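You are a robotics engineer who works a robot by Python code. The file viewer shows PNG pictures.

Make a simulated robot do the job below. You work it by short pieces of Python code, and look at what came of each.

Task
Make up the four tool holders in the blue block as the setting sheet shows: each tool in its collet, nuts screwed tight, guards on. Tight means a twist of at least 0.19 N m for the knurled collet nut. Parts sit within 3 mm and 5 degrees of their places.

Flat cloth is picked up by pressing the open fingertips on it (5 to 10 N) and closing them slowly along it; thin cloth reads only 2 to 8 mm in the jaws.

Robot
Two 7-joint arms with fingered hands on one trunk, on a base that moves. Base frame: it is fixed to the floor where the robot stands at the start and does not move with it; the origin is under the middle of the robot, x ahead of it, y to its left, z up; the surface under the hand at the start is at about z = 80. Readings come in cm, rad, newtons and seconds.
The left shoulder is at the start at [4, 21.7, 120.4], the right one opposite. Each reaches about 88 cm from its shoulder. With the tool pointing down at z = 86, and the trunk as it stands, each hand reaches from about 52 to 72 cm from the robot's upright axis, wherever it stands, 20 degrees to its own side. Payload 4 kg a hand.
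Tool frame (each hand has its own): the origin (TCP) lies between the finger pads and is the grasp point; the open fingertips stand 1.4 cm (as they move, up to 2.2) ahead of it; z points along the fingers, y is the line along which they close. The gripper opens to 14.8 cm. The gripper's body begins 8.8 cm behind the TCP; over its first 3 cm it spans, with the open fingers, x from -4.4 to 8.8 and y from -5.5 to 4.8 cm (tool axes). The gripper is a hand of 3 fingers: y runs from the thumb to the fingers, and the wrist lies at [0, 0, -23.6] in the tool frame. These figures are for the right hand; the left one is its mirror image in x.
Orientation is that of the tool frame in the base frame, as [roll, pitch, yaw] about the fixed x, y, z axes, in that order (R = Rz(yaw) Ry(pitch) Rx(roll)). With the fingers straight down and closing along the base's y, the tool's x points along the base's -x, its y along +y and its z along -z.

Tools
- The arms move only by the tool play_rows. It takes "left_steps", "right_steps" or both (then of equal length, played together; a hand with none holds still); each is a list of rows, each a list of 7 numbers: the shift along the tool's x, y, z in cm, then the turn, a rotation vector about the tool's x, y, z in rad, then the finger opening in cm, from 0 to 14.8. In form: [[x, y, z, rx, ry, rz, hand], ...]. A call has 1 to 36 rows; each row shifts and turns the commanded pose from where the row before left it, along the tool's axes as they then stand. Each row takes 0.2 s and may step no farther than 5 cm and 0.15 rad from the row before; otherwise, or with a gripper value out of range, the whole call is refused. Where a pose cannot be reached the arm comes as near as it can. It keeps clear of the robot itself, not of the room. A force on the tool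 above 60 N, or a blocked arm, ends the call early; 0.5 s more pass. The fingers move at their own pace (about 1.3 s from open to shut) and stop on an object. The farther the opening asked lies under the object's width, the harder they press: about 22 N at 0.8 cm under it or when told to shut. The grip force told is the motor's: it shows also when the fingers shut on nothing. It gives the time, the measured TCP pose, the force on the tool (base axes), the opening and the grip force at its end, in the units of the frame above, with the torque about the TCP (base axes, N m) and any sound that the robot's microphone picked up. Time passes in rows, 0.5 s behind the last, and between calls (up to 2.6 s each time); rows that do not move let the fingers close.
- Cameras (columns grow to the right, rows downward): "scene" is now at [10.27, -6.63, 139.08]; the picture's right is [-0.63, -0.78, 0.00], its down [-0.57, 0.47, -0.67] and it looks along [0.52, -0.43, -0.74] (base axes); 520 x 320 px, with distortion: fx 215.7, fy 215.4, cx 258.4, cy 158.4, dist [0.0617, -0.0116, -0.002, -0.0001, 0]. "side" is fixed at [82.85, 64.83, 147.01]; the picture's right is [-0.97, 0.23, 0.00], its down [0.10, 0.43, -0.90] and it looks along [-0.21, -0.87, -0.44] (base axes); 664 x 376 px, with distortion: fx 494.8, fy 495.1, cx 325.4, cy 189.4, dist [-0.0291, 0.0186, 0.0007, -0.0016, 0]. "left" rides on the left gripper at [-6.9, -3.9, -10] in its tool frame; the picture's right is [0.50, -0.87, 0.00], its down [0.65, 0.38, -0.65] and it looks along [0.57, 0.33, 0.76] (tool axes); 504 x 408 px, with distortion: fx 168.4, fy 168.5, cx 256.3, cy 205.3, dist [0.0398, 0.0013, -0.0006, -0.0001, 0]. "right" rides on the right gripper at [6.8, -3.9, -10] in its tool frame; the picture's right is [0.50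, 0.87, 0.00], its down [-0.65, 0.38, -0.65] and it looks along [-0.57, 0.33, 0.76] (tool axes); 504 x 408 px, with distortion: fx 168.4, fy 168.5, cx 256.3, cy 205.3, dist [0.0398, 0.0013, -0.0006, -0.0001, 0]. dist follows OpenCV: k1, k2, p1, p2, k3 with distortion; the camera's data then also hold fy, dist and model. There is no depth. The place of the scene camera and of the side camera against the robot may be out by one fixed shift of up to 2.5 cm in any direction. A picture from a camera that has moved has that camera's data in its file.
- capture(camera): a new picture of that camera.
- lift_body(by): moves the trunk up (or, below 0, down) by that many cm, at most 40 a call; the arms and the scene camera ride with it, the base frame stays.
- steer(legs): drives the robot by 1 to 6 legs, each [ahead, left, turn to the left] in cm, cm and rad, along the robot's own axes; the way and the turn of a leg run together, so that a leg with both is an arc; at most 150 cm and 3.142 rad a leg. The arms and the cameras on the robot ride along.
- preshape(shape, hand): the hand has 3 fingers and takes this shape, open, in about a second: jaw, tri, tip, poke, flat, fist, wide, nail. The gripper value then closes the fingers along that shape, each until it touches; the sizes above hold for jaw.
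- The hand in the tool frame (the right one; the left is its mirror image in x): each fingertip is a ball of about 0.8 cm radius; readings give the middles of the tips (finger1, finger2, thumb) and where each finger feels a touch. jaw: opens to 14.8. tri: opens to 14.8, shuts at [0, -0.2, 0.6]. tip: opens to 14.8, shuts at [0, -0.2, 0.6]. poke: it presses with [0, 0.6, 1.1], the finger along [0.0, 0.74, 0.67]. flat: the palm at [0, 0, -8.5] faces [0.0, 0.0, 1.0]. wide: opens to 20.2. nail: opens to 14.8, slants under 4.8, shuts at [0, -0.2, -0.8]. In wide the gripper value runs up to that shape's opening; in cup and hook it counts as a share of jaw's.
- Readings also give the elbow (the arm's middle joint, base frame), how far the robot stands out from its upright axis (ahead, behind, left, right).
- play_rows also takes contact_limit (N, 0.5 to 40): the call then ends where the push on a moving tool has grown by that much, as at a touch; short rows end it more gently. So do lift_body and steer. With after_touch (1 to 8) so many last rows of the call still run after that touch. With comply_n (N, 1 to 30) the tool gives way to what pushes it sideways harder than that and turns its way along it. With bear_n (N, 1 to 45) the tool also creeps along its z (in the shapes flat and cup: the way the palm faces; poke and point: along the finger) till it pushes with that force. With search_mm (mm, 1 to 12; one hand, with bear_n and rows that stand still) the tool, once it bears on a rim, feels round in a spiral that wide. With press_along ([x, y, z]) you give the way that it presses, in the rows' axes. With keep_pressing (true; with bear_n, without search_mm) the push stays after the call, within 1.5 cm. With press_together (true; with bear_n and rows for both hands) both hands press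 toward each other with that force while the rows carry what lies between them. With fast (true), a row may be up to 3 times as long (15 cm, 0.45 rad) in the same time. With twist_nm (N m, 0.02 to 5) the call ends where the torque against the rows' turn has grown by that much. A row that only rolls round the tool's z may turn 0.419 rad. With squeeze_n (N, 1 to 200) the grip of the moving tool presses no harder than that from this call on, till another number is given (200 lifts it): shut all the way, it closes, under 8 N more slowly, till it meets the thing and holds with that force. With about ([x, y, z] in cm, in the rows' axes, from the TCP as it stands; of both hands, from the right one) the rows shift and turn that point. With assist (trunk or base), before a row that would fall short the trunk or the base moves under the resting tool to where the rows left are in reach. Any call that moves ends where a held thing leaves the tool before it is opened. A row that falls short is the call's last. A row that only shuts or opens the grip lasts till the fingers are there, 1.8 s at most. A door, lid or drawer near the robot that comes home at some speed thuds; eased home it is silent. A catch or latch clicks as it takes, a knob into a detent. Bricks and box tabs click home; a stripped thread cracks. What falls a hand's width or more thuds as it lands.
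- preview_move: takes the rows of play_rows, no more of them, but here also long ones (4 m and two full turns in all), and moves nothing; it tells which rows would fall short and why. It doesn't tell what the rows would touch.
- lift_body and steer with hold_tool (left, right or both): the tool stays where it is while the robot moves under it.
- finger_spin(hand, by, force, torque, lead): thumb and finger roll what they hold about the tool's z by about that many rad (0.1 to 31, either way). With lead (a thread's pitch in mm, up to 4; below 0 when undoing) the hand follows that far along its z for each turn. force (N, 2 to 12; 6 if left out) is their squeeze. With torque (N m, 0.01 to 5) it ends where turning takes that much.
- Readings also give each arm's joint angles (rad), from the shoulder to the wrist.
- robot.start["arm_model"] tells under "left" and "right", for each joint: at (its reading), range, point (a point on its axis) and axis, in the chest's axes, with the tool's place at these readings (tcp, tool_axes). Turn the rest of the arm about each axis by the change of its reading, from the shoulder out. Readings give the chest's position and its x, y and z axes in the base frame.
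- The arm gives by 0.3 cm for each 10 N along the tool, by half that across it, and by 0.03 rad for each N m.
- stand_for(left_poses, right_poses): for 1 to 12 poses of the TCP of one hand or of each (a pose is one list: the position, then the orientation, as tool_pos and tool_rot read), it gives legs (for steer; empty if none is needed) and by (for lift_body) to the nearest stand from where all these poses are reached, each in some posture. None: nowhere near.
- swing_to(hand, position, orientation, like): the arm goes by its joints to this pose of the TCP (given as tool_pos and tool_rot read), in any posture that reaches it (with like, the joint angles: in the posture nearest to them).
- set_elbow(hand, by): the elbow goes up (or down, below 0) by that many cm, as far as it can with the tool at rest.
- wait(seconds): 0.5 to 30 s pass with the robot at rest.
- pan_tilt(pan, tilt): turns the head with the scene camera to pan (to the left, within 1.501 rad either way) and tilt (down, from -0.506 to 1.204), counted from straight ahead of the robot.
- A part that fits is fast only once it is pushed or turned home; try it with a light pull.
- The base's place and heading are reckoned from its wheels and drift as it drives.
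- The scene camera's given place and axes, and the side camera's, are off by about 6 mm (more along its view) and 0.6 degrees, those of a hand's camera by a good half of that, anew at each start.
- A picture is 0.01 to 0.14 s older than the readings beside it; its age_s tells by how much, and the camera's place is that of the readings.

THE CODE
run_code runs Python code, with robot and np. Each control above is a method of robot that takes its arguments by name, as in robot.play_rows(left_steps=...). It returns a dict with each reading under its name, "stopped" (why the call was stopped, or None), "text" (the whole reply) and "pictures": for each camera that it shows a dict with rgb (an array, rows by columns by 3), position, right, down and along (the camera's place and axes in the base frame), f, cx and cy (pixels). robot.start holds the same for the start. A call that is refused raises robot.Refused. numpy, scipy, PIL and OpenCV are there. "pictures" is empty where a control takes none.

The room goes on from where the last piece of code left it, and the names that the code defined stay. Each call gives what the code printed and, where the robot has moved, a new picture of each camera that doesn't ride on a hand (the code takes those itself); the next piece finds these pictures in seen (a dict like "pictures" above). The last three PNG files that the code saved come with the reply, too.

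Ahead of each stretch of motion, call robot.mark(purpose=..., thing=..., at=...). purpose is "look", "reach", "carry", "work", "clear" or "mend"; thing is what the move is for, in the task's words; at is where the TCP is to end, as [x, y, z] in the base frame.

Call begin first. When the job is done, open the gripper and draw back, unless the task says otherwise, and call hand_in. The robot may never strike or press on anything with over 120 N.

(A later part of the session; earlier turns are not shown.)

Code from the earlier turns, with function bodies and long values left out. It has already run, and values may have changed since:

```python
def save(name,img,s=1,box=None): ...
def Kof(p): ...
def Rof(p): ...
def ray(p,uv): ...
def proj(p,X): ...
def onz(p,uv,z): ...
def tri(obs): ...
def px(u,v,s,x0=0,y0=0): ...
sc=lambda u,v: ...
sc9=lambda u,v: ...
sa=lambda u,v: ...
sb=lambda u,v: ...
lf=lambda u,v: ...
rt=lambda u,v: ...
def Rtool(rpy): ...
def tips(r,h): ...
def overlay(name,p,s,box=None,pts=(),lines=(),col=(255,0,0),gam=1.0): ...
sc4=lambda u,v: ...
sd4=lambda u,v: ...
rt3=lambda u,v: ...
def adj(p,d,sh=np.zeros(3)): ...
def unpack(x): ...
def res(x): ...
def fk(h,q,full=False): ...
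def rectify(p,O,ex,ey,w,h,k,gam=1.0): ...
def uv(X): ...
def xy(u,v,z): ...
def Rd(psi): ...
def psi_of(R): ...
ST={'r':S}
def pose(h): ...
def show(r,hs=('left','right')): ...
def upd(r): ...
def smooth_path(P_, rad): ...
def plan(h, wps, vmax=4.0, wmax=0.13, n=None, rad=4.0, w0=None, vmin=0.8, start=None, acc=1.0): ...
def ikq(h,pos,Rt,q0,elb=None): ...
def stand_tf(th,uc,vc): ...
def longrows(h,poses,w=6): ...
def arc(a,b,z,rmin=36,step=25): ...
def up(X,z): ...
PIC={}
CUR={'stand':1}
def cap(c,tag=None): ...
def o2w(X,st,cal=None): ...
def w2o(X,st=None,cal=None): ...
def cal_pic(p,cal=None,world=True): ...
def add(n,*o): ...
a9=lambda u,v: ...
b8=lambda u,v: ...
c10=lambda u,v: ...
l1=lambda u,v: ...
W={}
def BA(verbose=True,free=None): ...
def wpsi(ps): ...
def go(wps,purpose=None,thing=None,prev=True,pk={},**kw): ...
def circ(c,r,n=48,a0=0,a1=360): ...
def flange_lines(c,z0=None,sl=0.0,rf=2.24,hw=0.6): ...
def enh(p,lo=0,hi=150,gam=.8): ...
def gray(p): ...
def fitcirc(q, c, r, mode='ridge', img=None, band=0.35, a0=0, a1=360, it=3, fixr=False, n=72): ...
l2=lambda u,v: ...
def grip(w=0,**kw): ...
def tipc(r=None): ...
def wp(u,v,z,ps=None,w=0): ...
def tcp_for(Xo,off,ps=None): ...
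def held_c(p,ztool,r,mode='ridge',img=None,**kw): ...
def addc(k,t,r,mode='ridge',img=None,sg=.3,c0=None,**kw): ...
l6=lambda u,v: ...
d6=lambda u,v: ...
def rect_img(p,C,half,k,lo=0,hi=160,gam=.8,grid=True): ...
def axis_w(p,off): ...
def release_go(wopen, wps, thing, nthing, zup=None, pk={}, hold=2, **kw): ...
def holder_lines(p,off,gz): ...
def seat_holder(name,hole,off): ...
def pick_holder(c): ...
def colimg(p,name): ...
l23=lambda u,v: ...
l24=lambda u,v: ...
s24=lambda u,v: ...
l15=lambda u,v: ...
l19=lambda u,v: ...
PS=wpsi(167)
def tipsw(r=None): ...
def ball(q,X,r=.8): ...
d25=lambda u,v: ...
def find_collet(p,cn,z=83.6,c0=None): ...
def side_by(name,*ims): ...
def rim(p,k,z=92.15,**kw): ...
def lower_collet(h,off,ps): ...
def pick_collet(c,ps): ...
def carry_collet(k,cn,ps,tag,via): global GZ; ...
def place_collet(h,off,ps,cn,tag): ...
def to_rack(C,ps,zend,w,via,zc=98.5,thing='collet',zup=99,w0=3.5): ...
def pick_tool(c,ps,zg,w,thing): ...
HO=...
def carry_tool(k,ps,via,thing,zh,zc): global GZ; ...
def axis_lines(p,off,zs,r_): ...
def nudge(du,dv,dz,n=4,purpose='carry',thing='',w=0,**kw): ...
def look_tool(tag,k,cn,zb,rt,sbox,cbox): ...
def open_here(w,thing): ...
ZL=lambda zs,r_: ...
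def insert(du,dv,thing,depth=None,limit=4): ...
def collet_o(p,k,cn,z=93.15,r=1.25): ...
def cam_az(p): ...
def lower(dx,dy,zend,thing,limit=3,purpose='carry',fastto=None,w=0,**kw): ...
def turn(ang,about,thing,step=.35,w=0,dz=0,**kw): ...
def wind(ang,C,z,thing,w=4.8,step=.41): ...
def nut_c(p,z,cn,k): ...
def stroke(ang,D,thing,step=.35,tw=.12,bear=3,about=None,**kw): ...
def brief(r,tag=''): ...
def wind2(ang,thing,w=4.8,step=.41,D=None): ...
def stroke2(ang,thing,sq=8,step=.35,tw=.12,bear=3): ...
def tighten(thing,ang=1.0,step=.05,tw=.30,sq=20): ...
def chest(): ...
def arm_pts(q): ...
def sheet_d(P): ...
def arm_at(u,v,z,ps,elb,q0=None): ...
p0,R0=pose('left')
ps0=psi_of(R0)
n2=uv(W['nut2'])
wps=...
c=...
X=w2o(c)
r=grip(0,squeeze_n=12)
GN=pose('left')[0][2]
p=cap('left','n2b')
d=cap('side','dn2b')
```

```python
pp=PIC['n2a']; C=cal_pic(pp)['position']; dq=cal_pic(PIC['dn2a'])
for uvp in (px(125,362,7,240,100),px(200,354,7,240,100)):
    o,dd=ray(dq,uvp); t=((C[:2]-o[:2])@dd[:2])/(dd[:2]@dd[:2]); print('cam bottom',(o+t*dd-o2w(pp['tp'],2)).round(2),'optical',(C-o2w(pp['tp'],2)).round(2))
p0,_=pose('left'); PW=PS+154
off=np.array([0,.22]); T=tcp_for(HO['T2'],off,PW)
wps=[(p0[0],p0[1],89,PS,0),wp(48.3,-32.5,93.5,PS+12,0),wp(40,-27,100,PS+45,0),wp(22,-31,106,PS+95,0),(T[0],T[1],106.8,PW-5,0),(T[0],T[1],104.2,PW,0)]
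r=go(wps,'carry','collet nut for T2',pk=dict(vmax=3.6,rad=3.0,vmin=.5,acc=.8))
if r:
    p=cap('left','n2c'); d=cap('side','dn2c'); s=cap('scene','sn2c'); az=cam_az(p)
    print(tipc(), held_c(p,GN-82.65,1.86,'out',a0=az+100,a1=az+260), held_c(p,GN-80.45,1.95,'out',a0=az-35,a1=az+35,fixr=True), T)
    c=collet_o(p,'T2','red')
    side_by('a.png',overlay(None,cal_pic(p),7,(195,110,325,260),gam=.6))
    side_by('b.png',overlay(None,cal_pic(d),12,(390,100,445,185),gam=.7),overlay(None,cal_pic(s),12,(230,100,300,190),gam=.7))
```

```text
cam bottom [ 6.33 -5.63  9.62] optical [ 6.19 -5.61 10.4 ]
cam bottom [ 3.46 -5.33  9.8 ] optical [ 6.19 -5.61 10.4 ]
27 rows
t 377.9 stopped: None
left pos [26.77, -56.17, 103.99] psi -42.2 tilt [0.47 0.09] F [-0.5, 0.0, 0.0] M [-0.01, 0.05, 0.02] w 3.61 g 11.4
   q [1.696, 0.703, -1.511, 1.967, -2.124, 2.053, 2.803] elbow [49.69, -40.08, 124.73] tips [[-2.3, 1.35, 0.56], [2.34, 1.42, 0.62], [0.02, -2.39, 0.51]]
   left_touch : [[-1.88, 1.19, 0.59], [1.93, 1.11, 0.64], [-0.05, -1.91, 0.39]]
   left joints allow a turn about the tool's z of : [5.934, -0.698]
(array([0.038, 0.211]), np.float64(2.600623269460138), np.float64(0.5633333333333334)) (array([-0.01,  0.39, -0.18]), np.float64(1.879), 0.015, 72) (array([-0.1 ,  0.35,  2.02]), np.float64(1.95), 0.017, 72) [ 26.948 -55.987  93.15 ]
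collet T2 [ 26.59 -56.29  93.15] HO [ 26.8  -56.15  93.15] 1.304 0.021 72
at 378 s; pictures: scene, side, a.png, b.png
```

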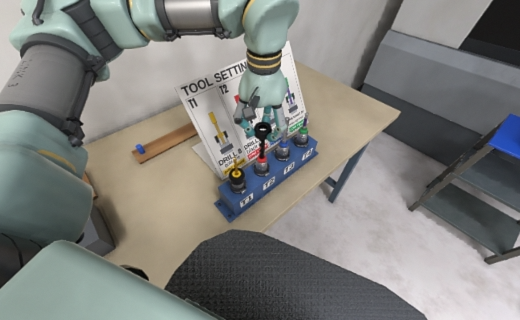

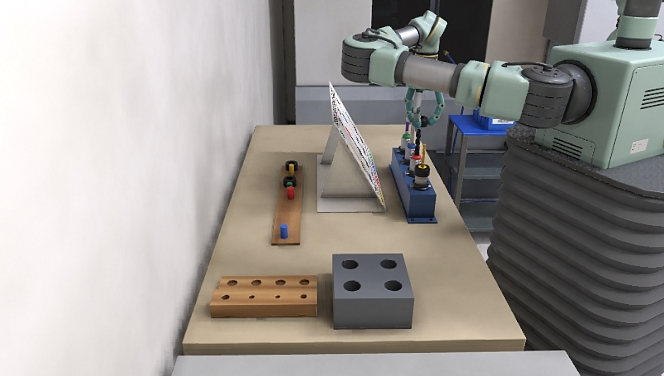

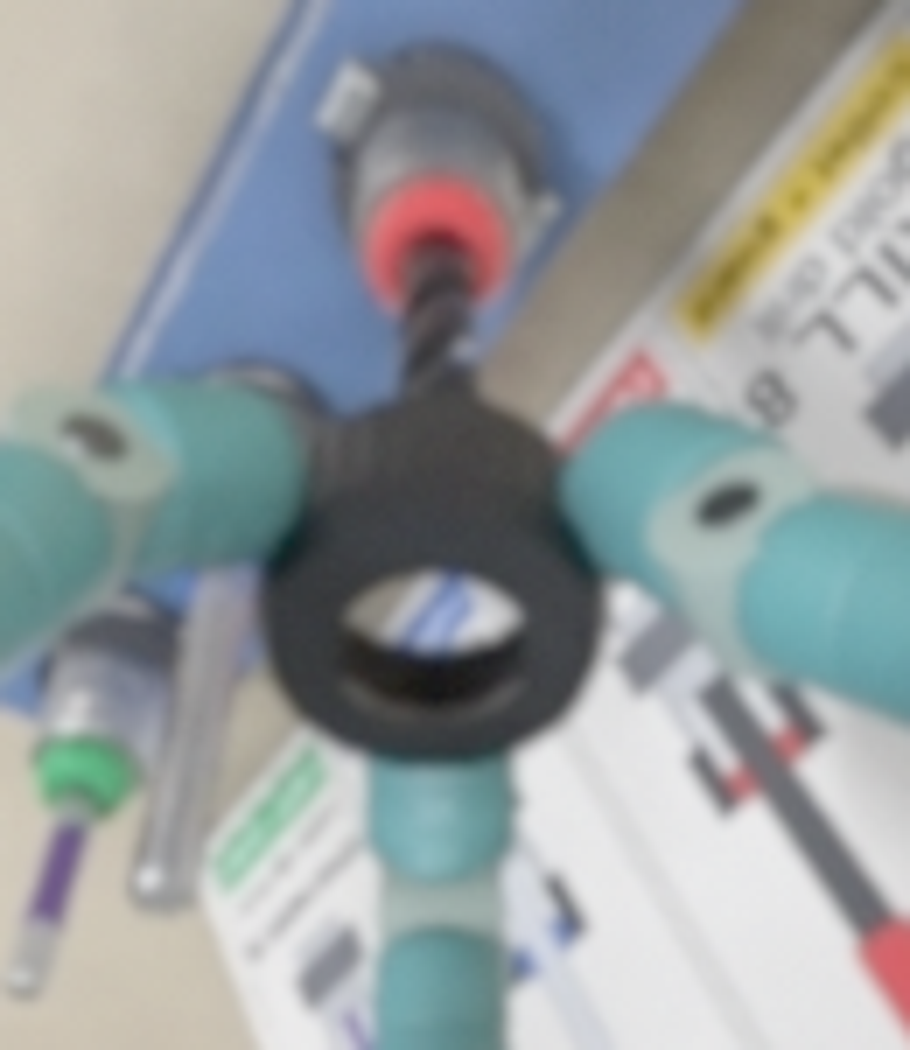

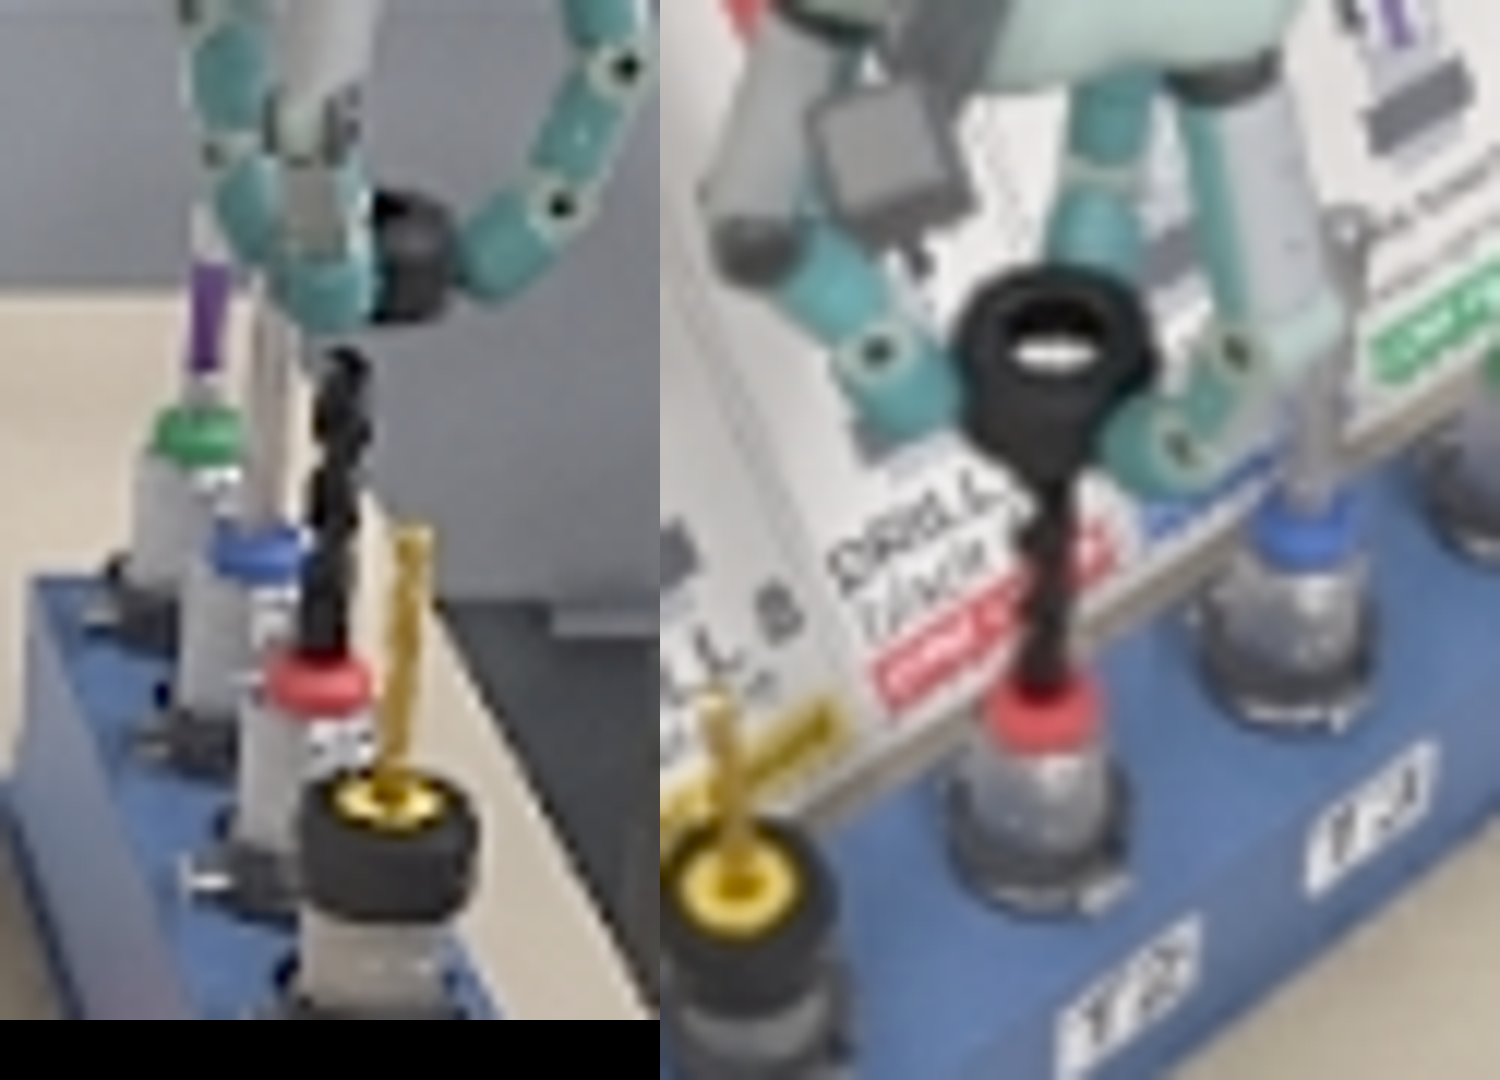

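```python
r=lower(.12,.14,93.2,'collet nut for T2',fastto=94.4)
print('nut bottom at',pose('left')[0][2]-(GN-80.43),tipc())
p=cap('left','n2d'); d=cap('side','dn2d'); s=cap('scene','sn2d')
side_by('a.png',overlay(None,cal_pic(p),7,(195,110,325,260),gam=.6))
side_by('b.png',overlay(None,cal_pic(d),16,(390,120,445,180),gam=.7),overlay(None,cal_pic(s),16,(235,122,295,182),gam=.7))
```

```text
27 rows
t 383.4 stopped: stopped in row 25 (left hand): the force on the tool changed by as much as was asked; the commanded pose now lies on the row's line, as far along as the tool got
left pos [26.94, -55.77, 93.98] psi -42.1 tilt [-0.15  0.26] F [0.7, -0.7, -0.5] M [0.01, 0.0, 0.03] w 3.6 g 11.8
   q [1.482, 0.721, -1.55, 1.995, -2.255, 1.897, 2.883] elbow [50.27, -39.96, 118.39] tips [[-2.3, 1.35, 0.56], [2.34, 1.42, 0.62], [-0.04, -2.44, 0.65]]
   left_touch : [[-1.78, 1.24, 0.57], [1.93, 1.13, 0.6], [0.01, -1.86, 0.55]]
   left joints allow a turn about the tool's z of : [6.109, -0.524]
   stopped in row 25 (left hand) : the force on the tool changed by as much as was asked; the commanded pose now lies on the row's line, as far along as the tool got
nut bottom at 91.94000000000001 (array([0.038, 0.175]), np.float64(2.616655203299244), np.float64(0.61))
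at 383 s; pictures: scene, side, a.png, b.png
```

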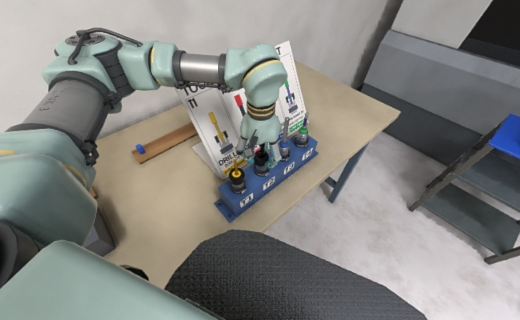

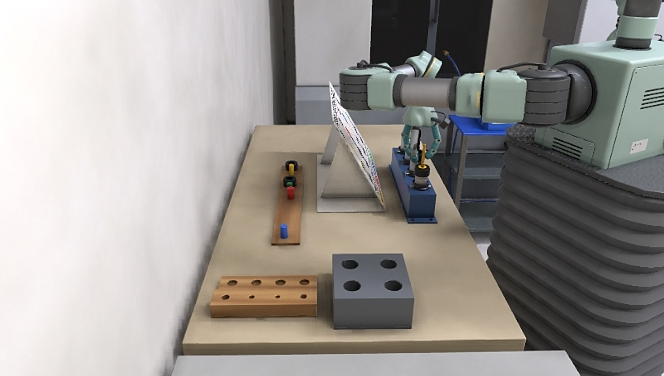

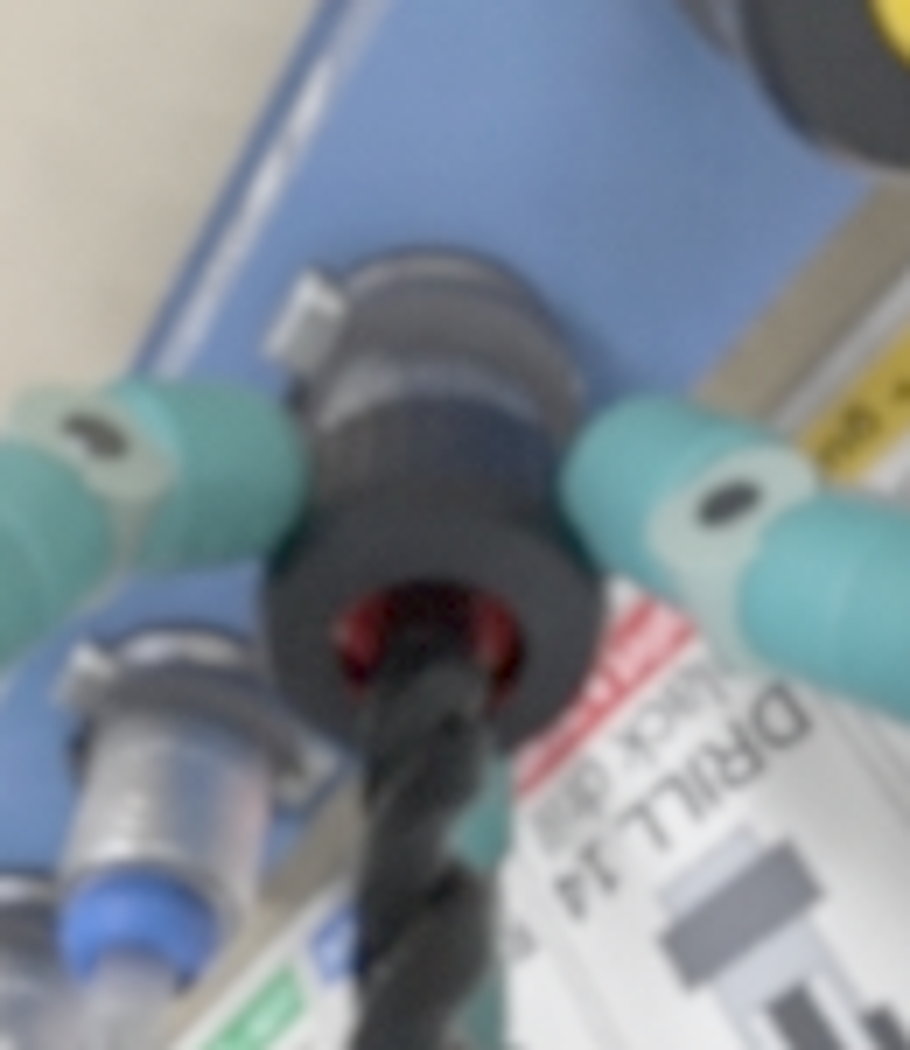

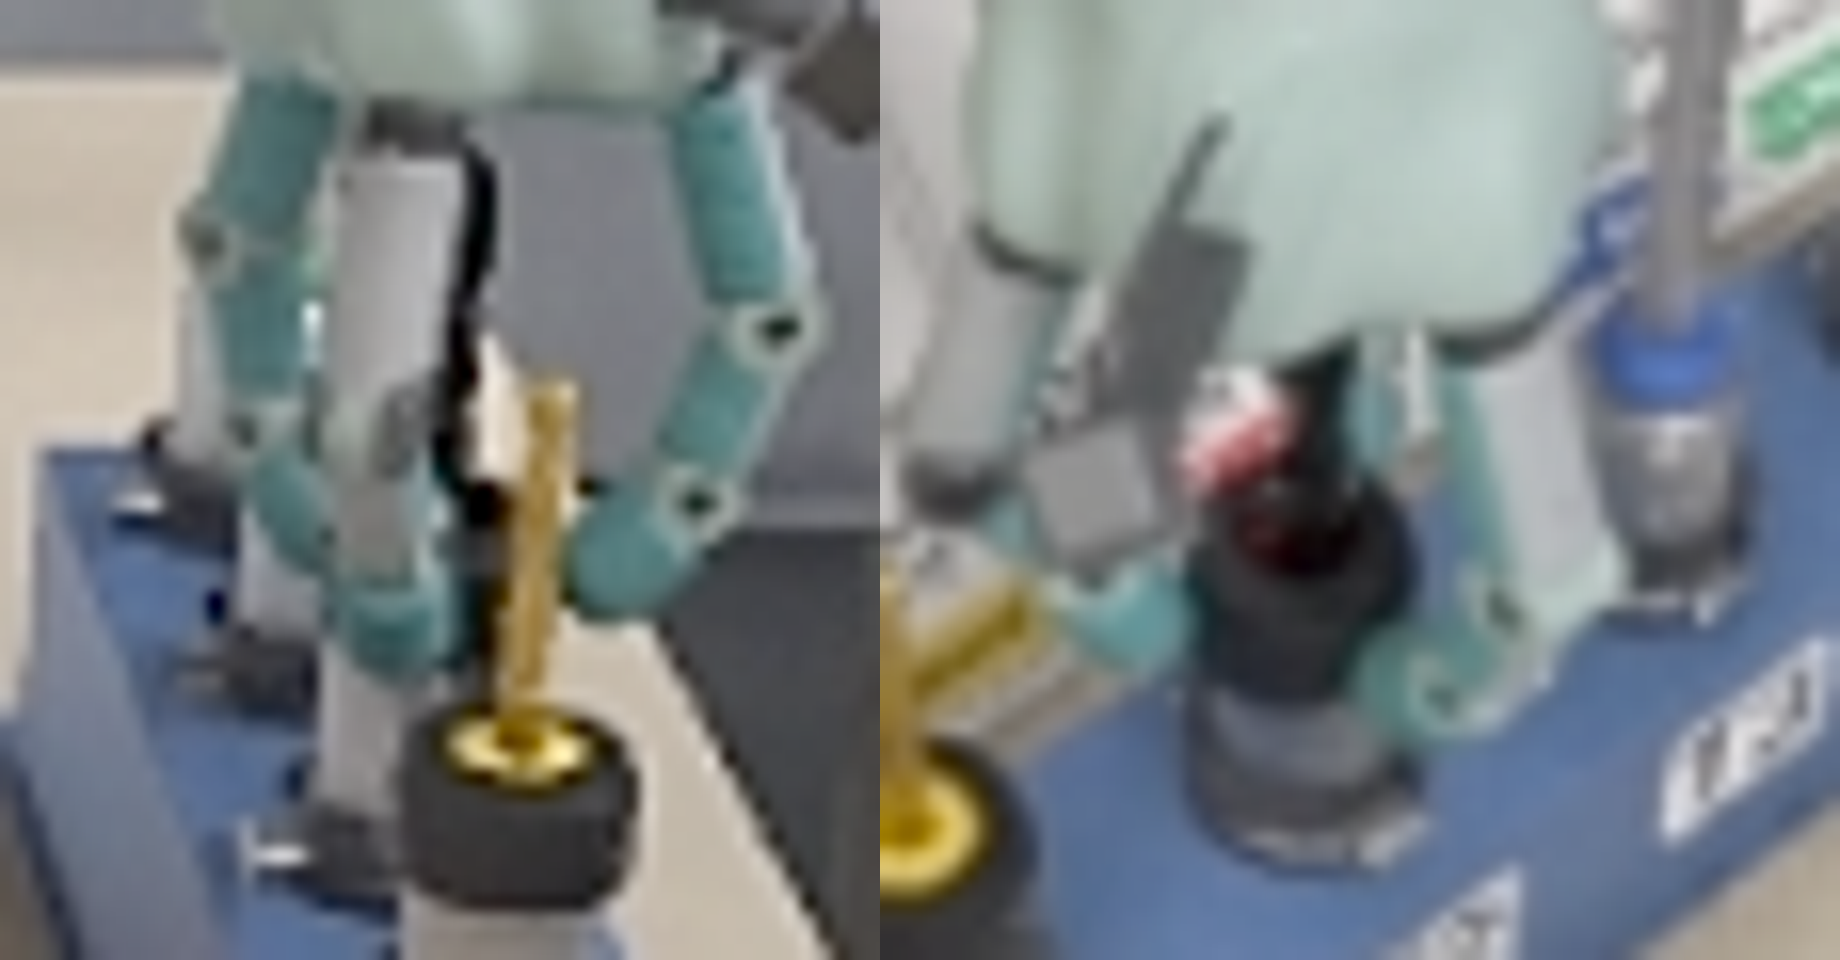

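```python
q=cal_pic(PIC['n2c'],world=False); dq=cal_pic(PIC['dn2a']); sq=cal_pic(PIC['sn1c']); sq2=cal_pic(seen['scene']) if False else None
def hl(k,zs,r_,world): return [circ(o2w([*HO[k][:2],z],2) if world else [*HO[k][:2],z],r_) for z in zs]
a=overlay(None,q,12,(192,205,240,258),gam=.7,lines=hl('T3',[101.8],.6,0)+hl('T4',[99],.5,0))
b=overlay(None,dq,16,(398,110,434,160),gam=.7,lines=hl('T3',[101.8],.6,1)+hl('T4',[99],.5,1)+hl('T2',[100.7],.7,1)+hl('T1',[99.6],.4,1))
c_=overlay(None,sq,16,(255,110,315,160),gam=.7,lines=hl('T3',[101.8,93.15],.6,1)+hl('T4',[99,93.15],.5,1)+hl('T2',[100.7,93.15],.7,1))
side_by('a.png',a,b); side_by('b.png',c_,overlay(None,sq,16,(255,110,315,160),gam=.7))
```

```text
at 383 s; pictures: a.png, b.png
```

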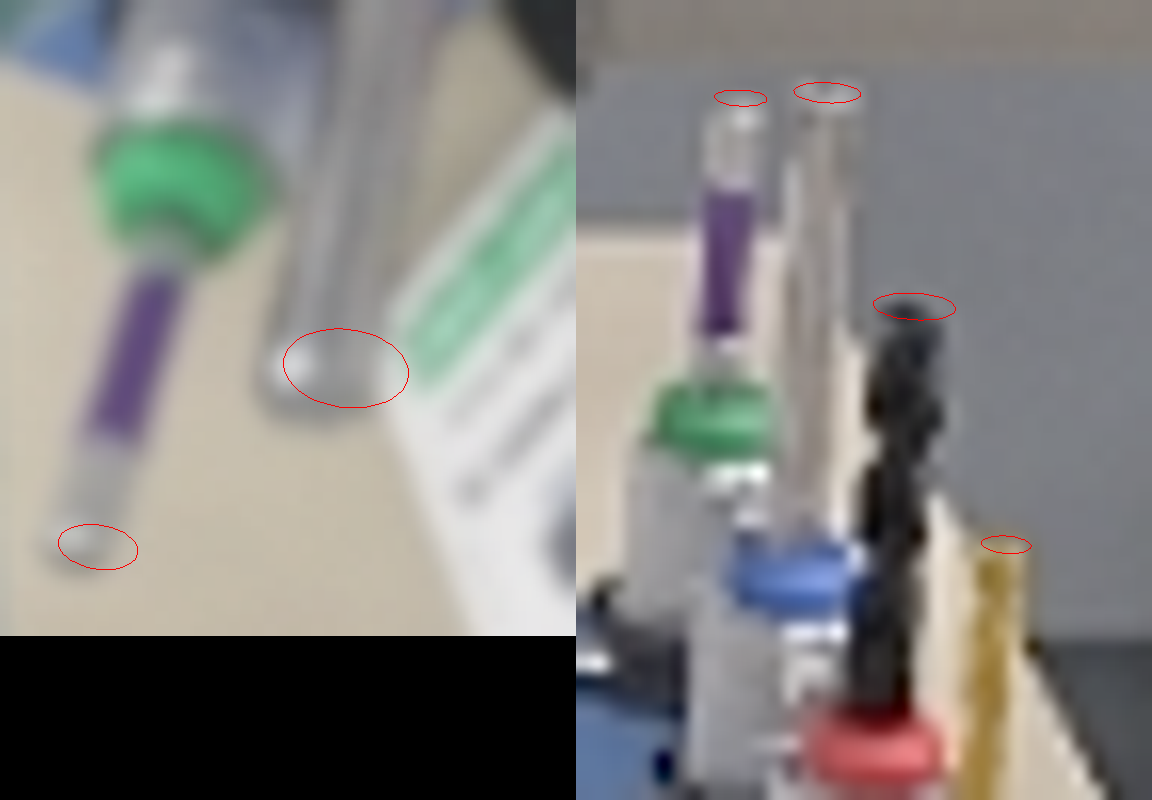

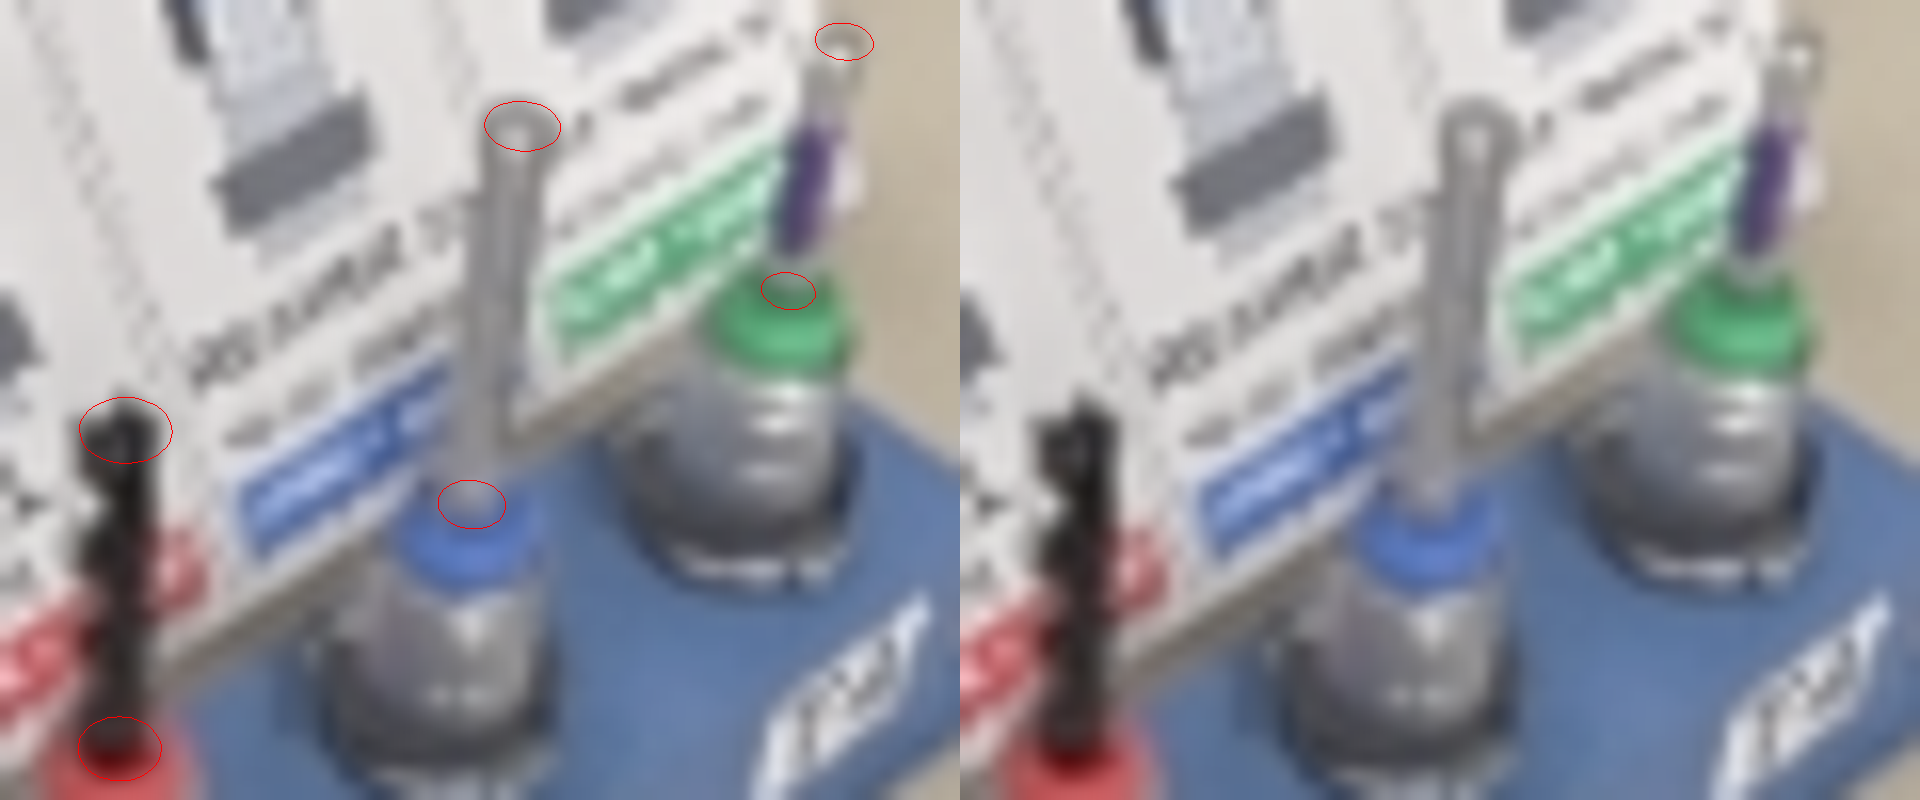

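```python
pp=PIC['n2d']; C=cal_pic(pp)['position']; dq=cal_pic(PIC['dn2d']); tp=o2w(pp['tp'],2)
Ls=[circ([tp[0],tp[1],tp[2]+9.6],8.5,n=90)]
side_by('a.png',overlay(None,dq,12,(405,105,470,160),gam=.7,lines=Ls,pts=[C]),overlay(None,cal_pic(PIC['dn2a']),12,(245,130,310,185),gam=.7,lines=[circ(o2w(PIC['n2a']['tp'],2)+[0,0,9.6],8.5,n=90)],pts=[cal_pic(PIC['n2a'])['position']]))
for uvp in (px(850,140,16,390,120),):
    o,dd=ray(dq,uvp); t=((C[:2]-o[:2])@dd[:2])/(dd[:2]@dd[:2]); print('cam bottom',(o+t*dd-tp).round(2),'optical',(C-tp).round(2))
```

```text
cam bottom [-3.19  7.7   9.35] optical [-3.23  7.72 10.58]
at 383 s; pictures: a.png
```

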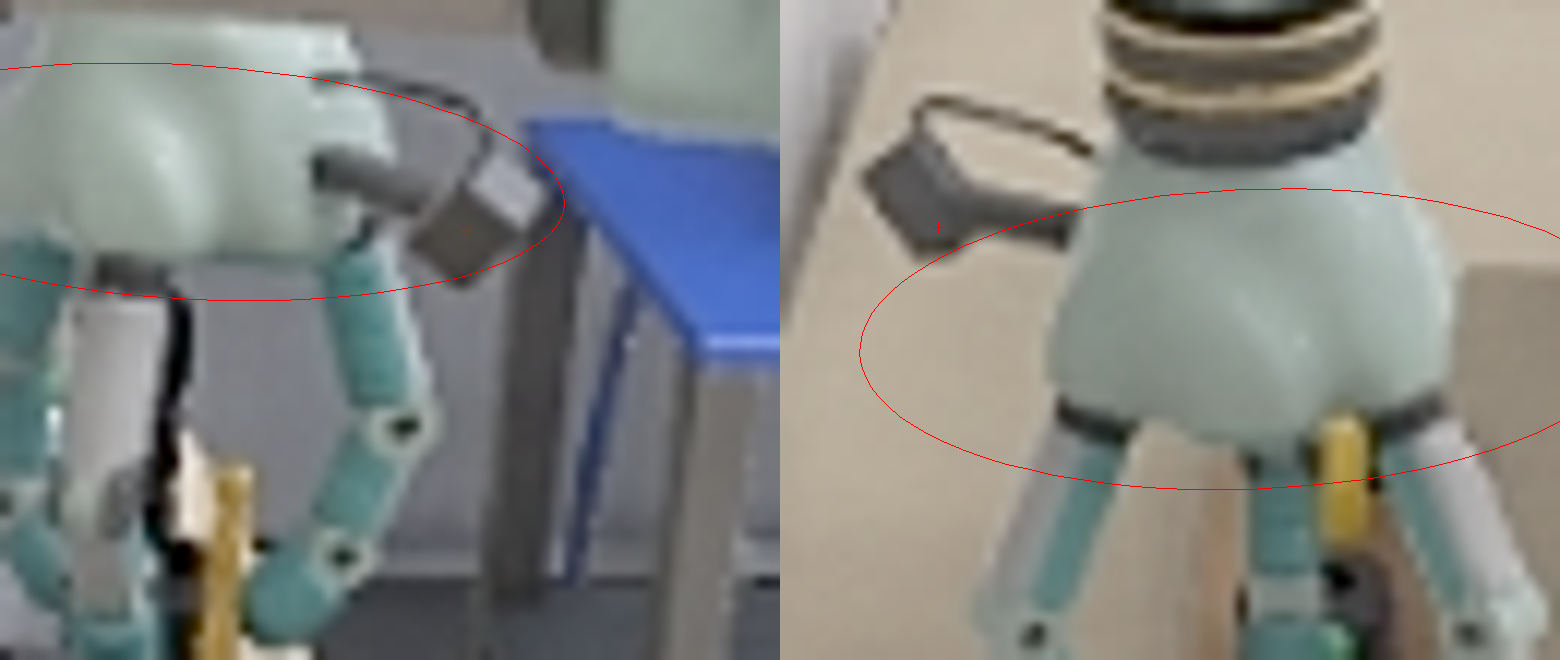

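```python
def first_stroke(D,about,thing,ang=5.6,tw=.12):
    p0,R0=pose('left'); n=int(np.ceil((ang-.1)/.35)); robot.mark(purpose='work',thing=thing,at=[float(round(x,2)) for x in p0-[0,0,.3]])
    rows=[[*map(float,R0.T@np.array([D[0],D[1],0])),0,0,0,0],[0,0,0,0,0,.1,0]]+[[0,0,0,0,0,float((ang-.1)/n),0]]*n
    r=upd(robot.play_rows(left_steps=rows,bear_n=3,twist_nm=tw,about=[float(about[0]),float(about[1]),0.])); brief(r,'first'); print(r['left_fingertips']); return r
r=first_stroke((-.03,-.17),(0,.25),'collet nut for T2',ang=5.7)
p=cap('left','n2e'); d=cap('side','dn2e'); s=cap('scene','sn2e')
side_by('a.png',overlay(None,cal_pic(p),7,(195,110,325,260),gam=.6))
side_by('b.png',overlay(None,cal_pic(d),16,(390,110,445,180),gam=.7),overlay(None,cal_pic(s),16,(235,112,305,182),gam=.7))
```

```text
first t 387.9 [ 26.8  -56.04  93.88] psi -8 F [2.5, -3.1, 1.6] M [-0.04, -0.04, 0.07] w 3.59 g 12.4 q7 -2.574 elb 129.76 | None {}
[[-2.18, 1.53, 0.66], [2.4, 1.44, 0.65], [0.03, -2.44, 0.52]]
at 388 s; pictures: scene, side, a.png, b.png
```

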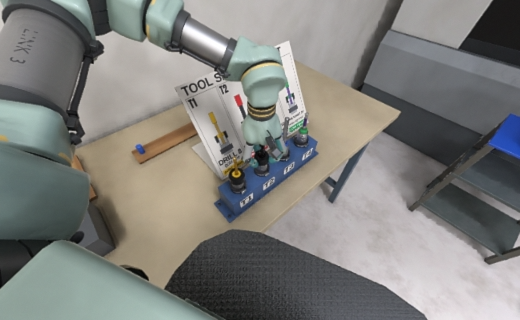

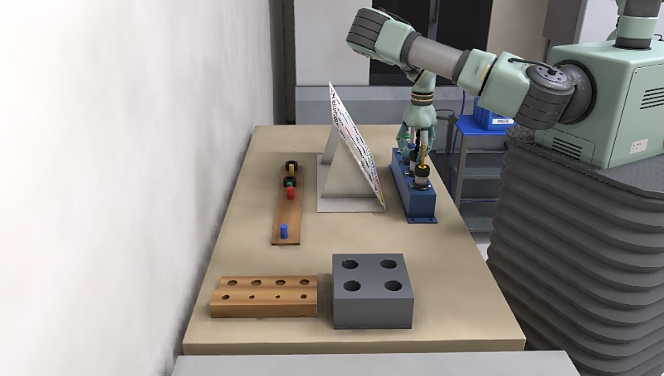

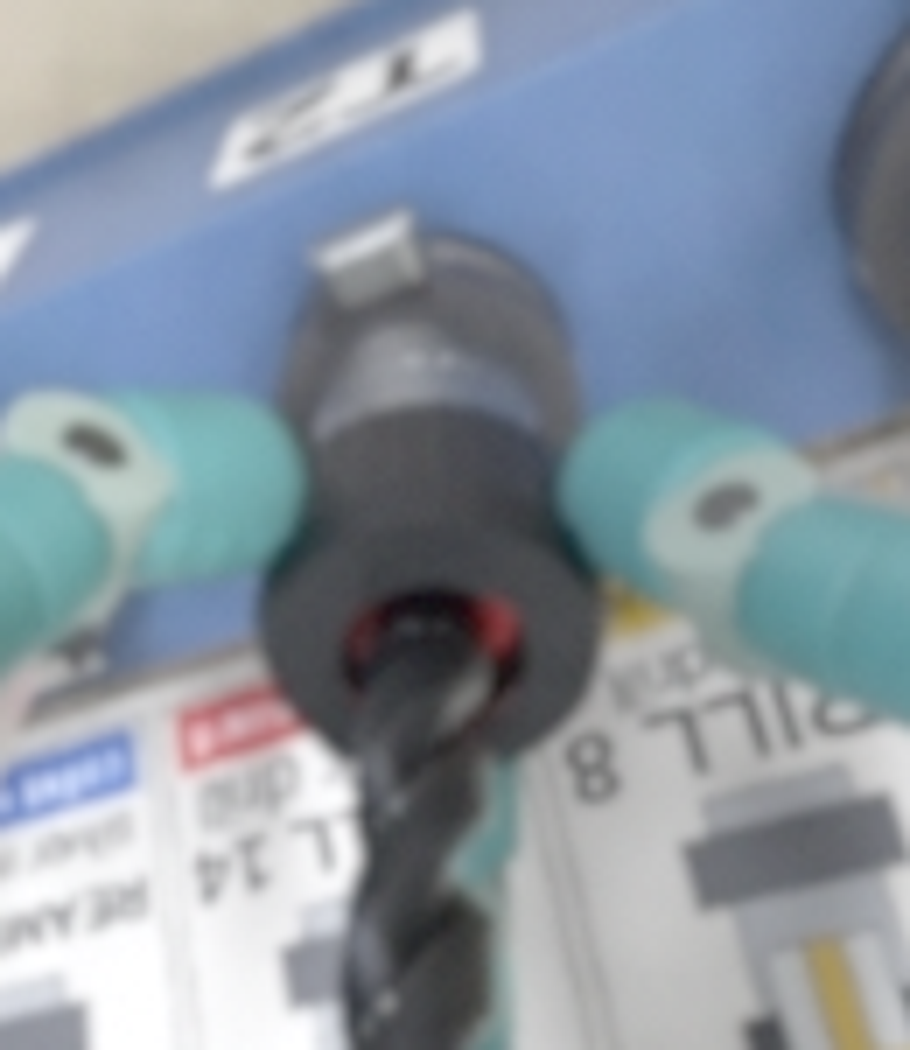

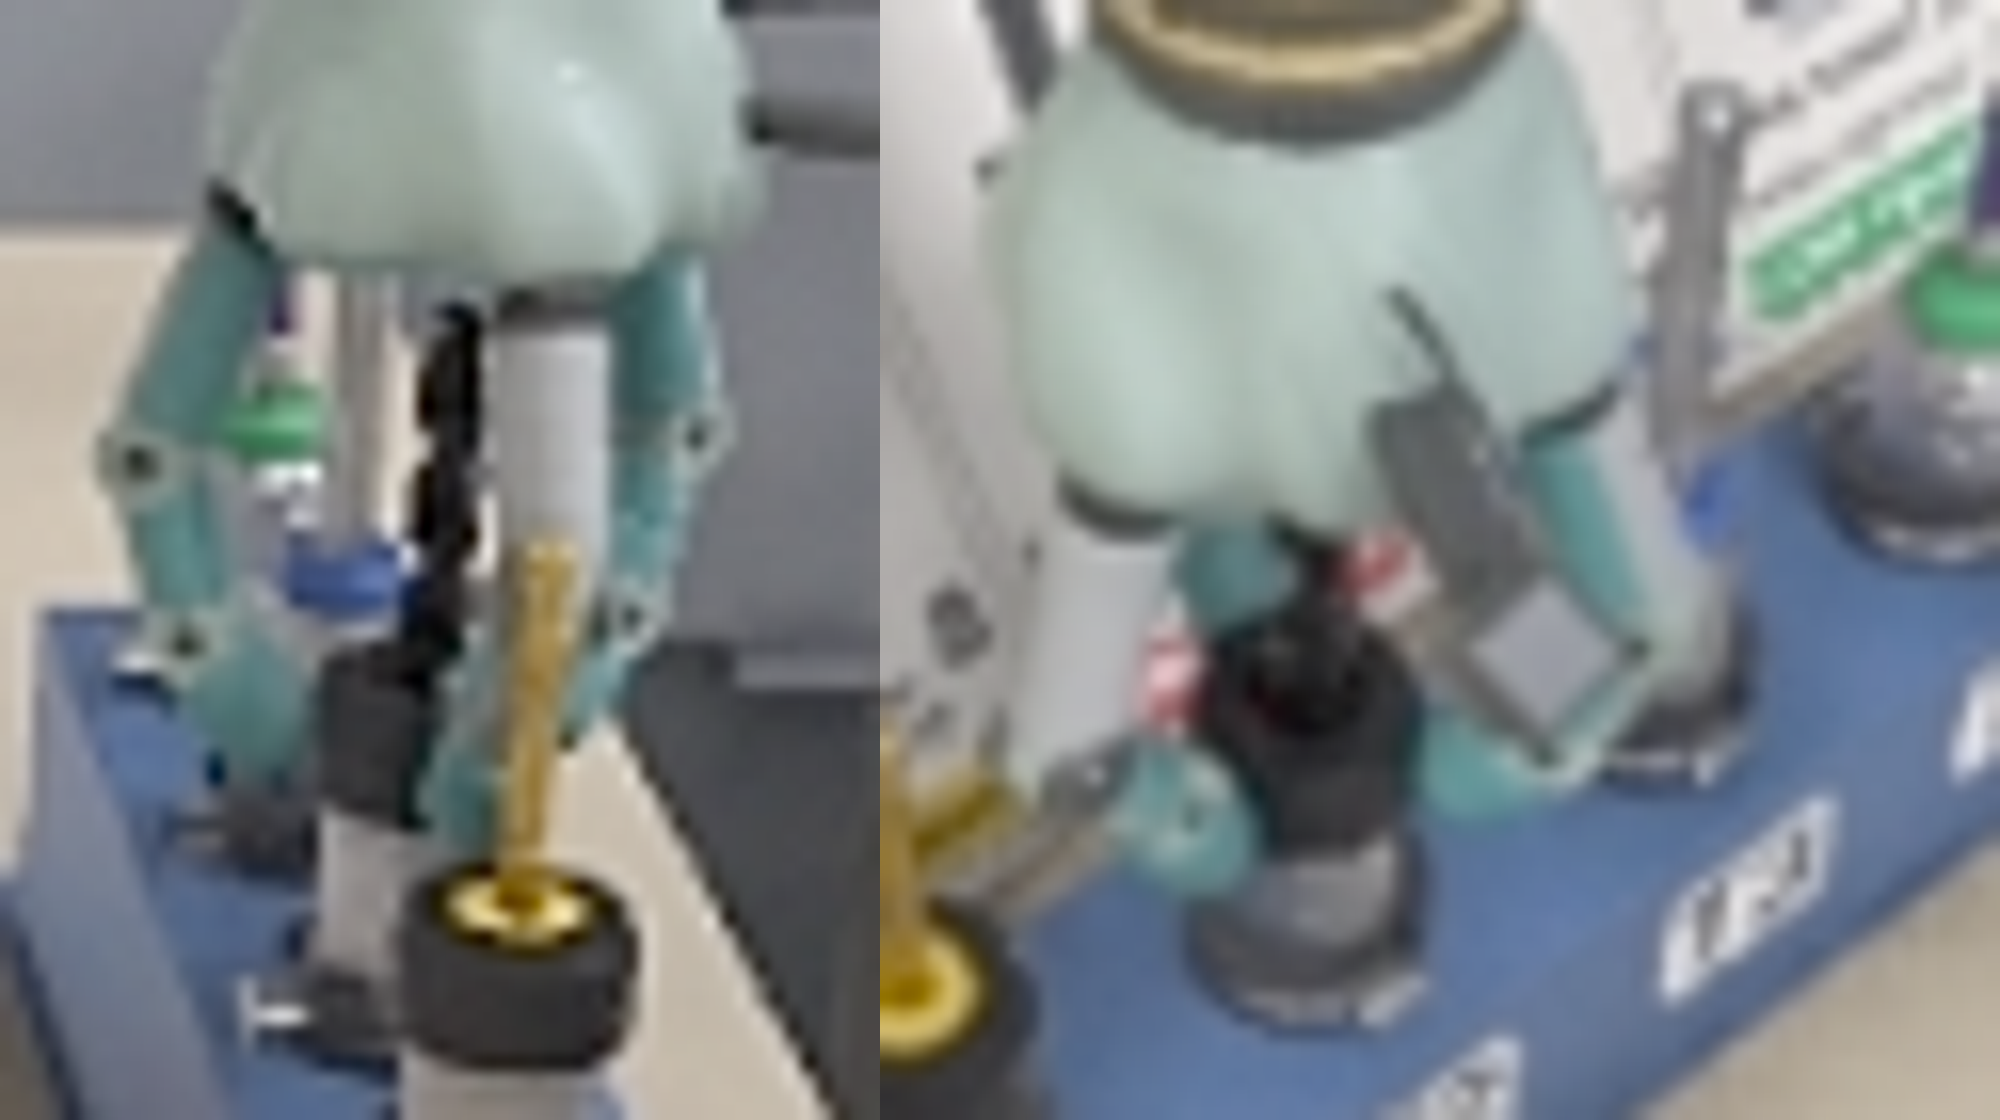

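```python
def nutz(t,k,zs,box,s=22,ax=None):
    a=HO[k] if ax is None else ax
    L=[circ(o2w([a[0],a[1],z],PIC[t].get('ost',CUR['stand'])),1.97,a0=0,a1=180) for z in zs]
    return overlay(None,cal_pic(PIC[t]),s,box,gam=.6,lines=L)
b1=(408,156,434,190); b2=(404,142,430,176)
side_by('a.png',nutz('dn1e','T1',[91.5],b1),nutz('dn2e','T2',[91.5],b2),nutz('dn2e','T1',[91.1],b1))
def nutz_s(t,k,zs,box,s=22):
    L=[circ(o2w([*HO[k][:2],z],2),1.97) for z in zs]
    return overlay(None,cal_pic(PIC[t]),s,box,gam=.6,lines=L)
side_by('b.png',nutz_s('sn1e','T1',[91.5],(225,162,251,196)),nutz_s('sn2e','T2',[91.5],(249,145,275,179)),nutz_s('sn2e','T1',[91.1],(225,162,251,196)))
side_by('c.png',overlay(None,cal_pic(PIC['n1e']),9,(225,130,295,235),gam=.6),overlay(None,cal_pic(PIC['n2e']),9,(222,130,292,235),gam=.6),overlay(None,cal_pic(PIC['n2d']),9,(222,130,292,235),gam=.6))
```

```text
at 388 s; pictures: a.png, b.png, c.png
```

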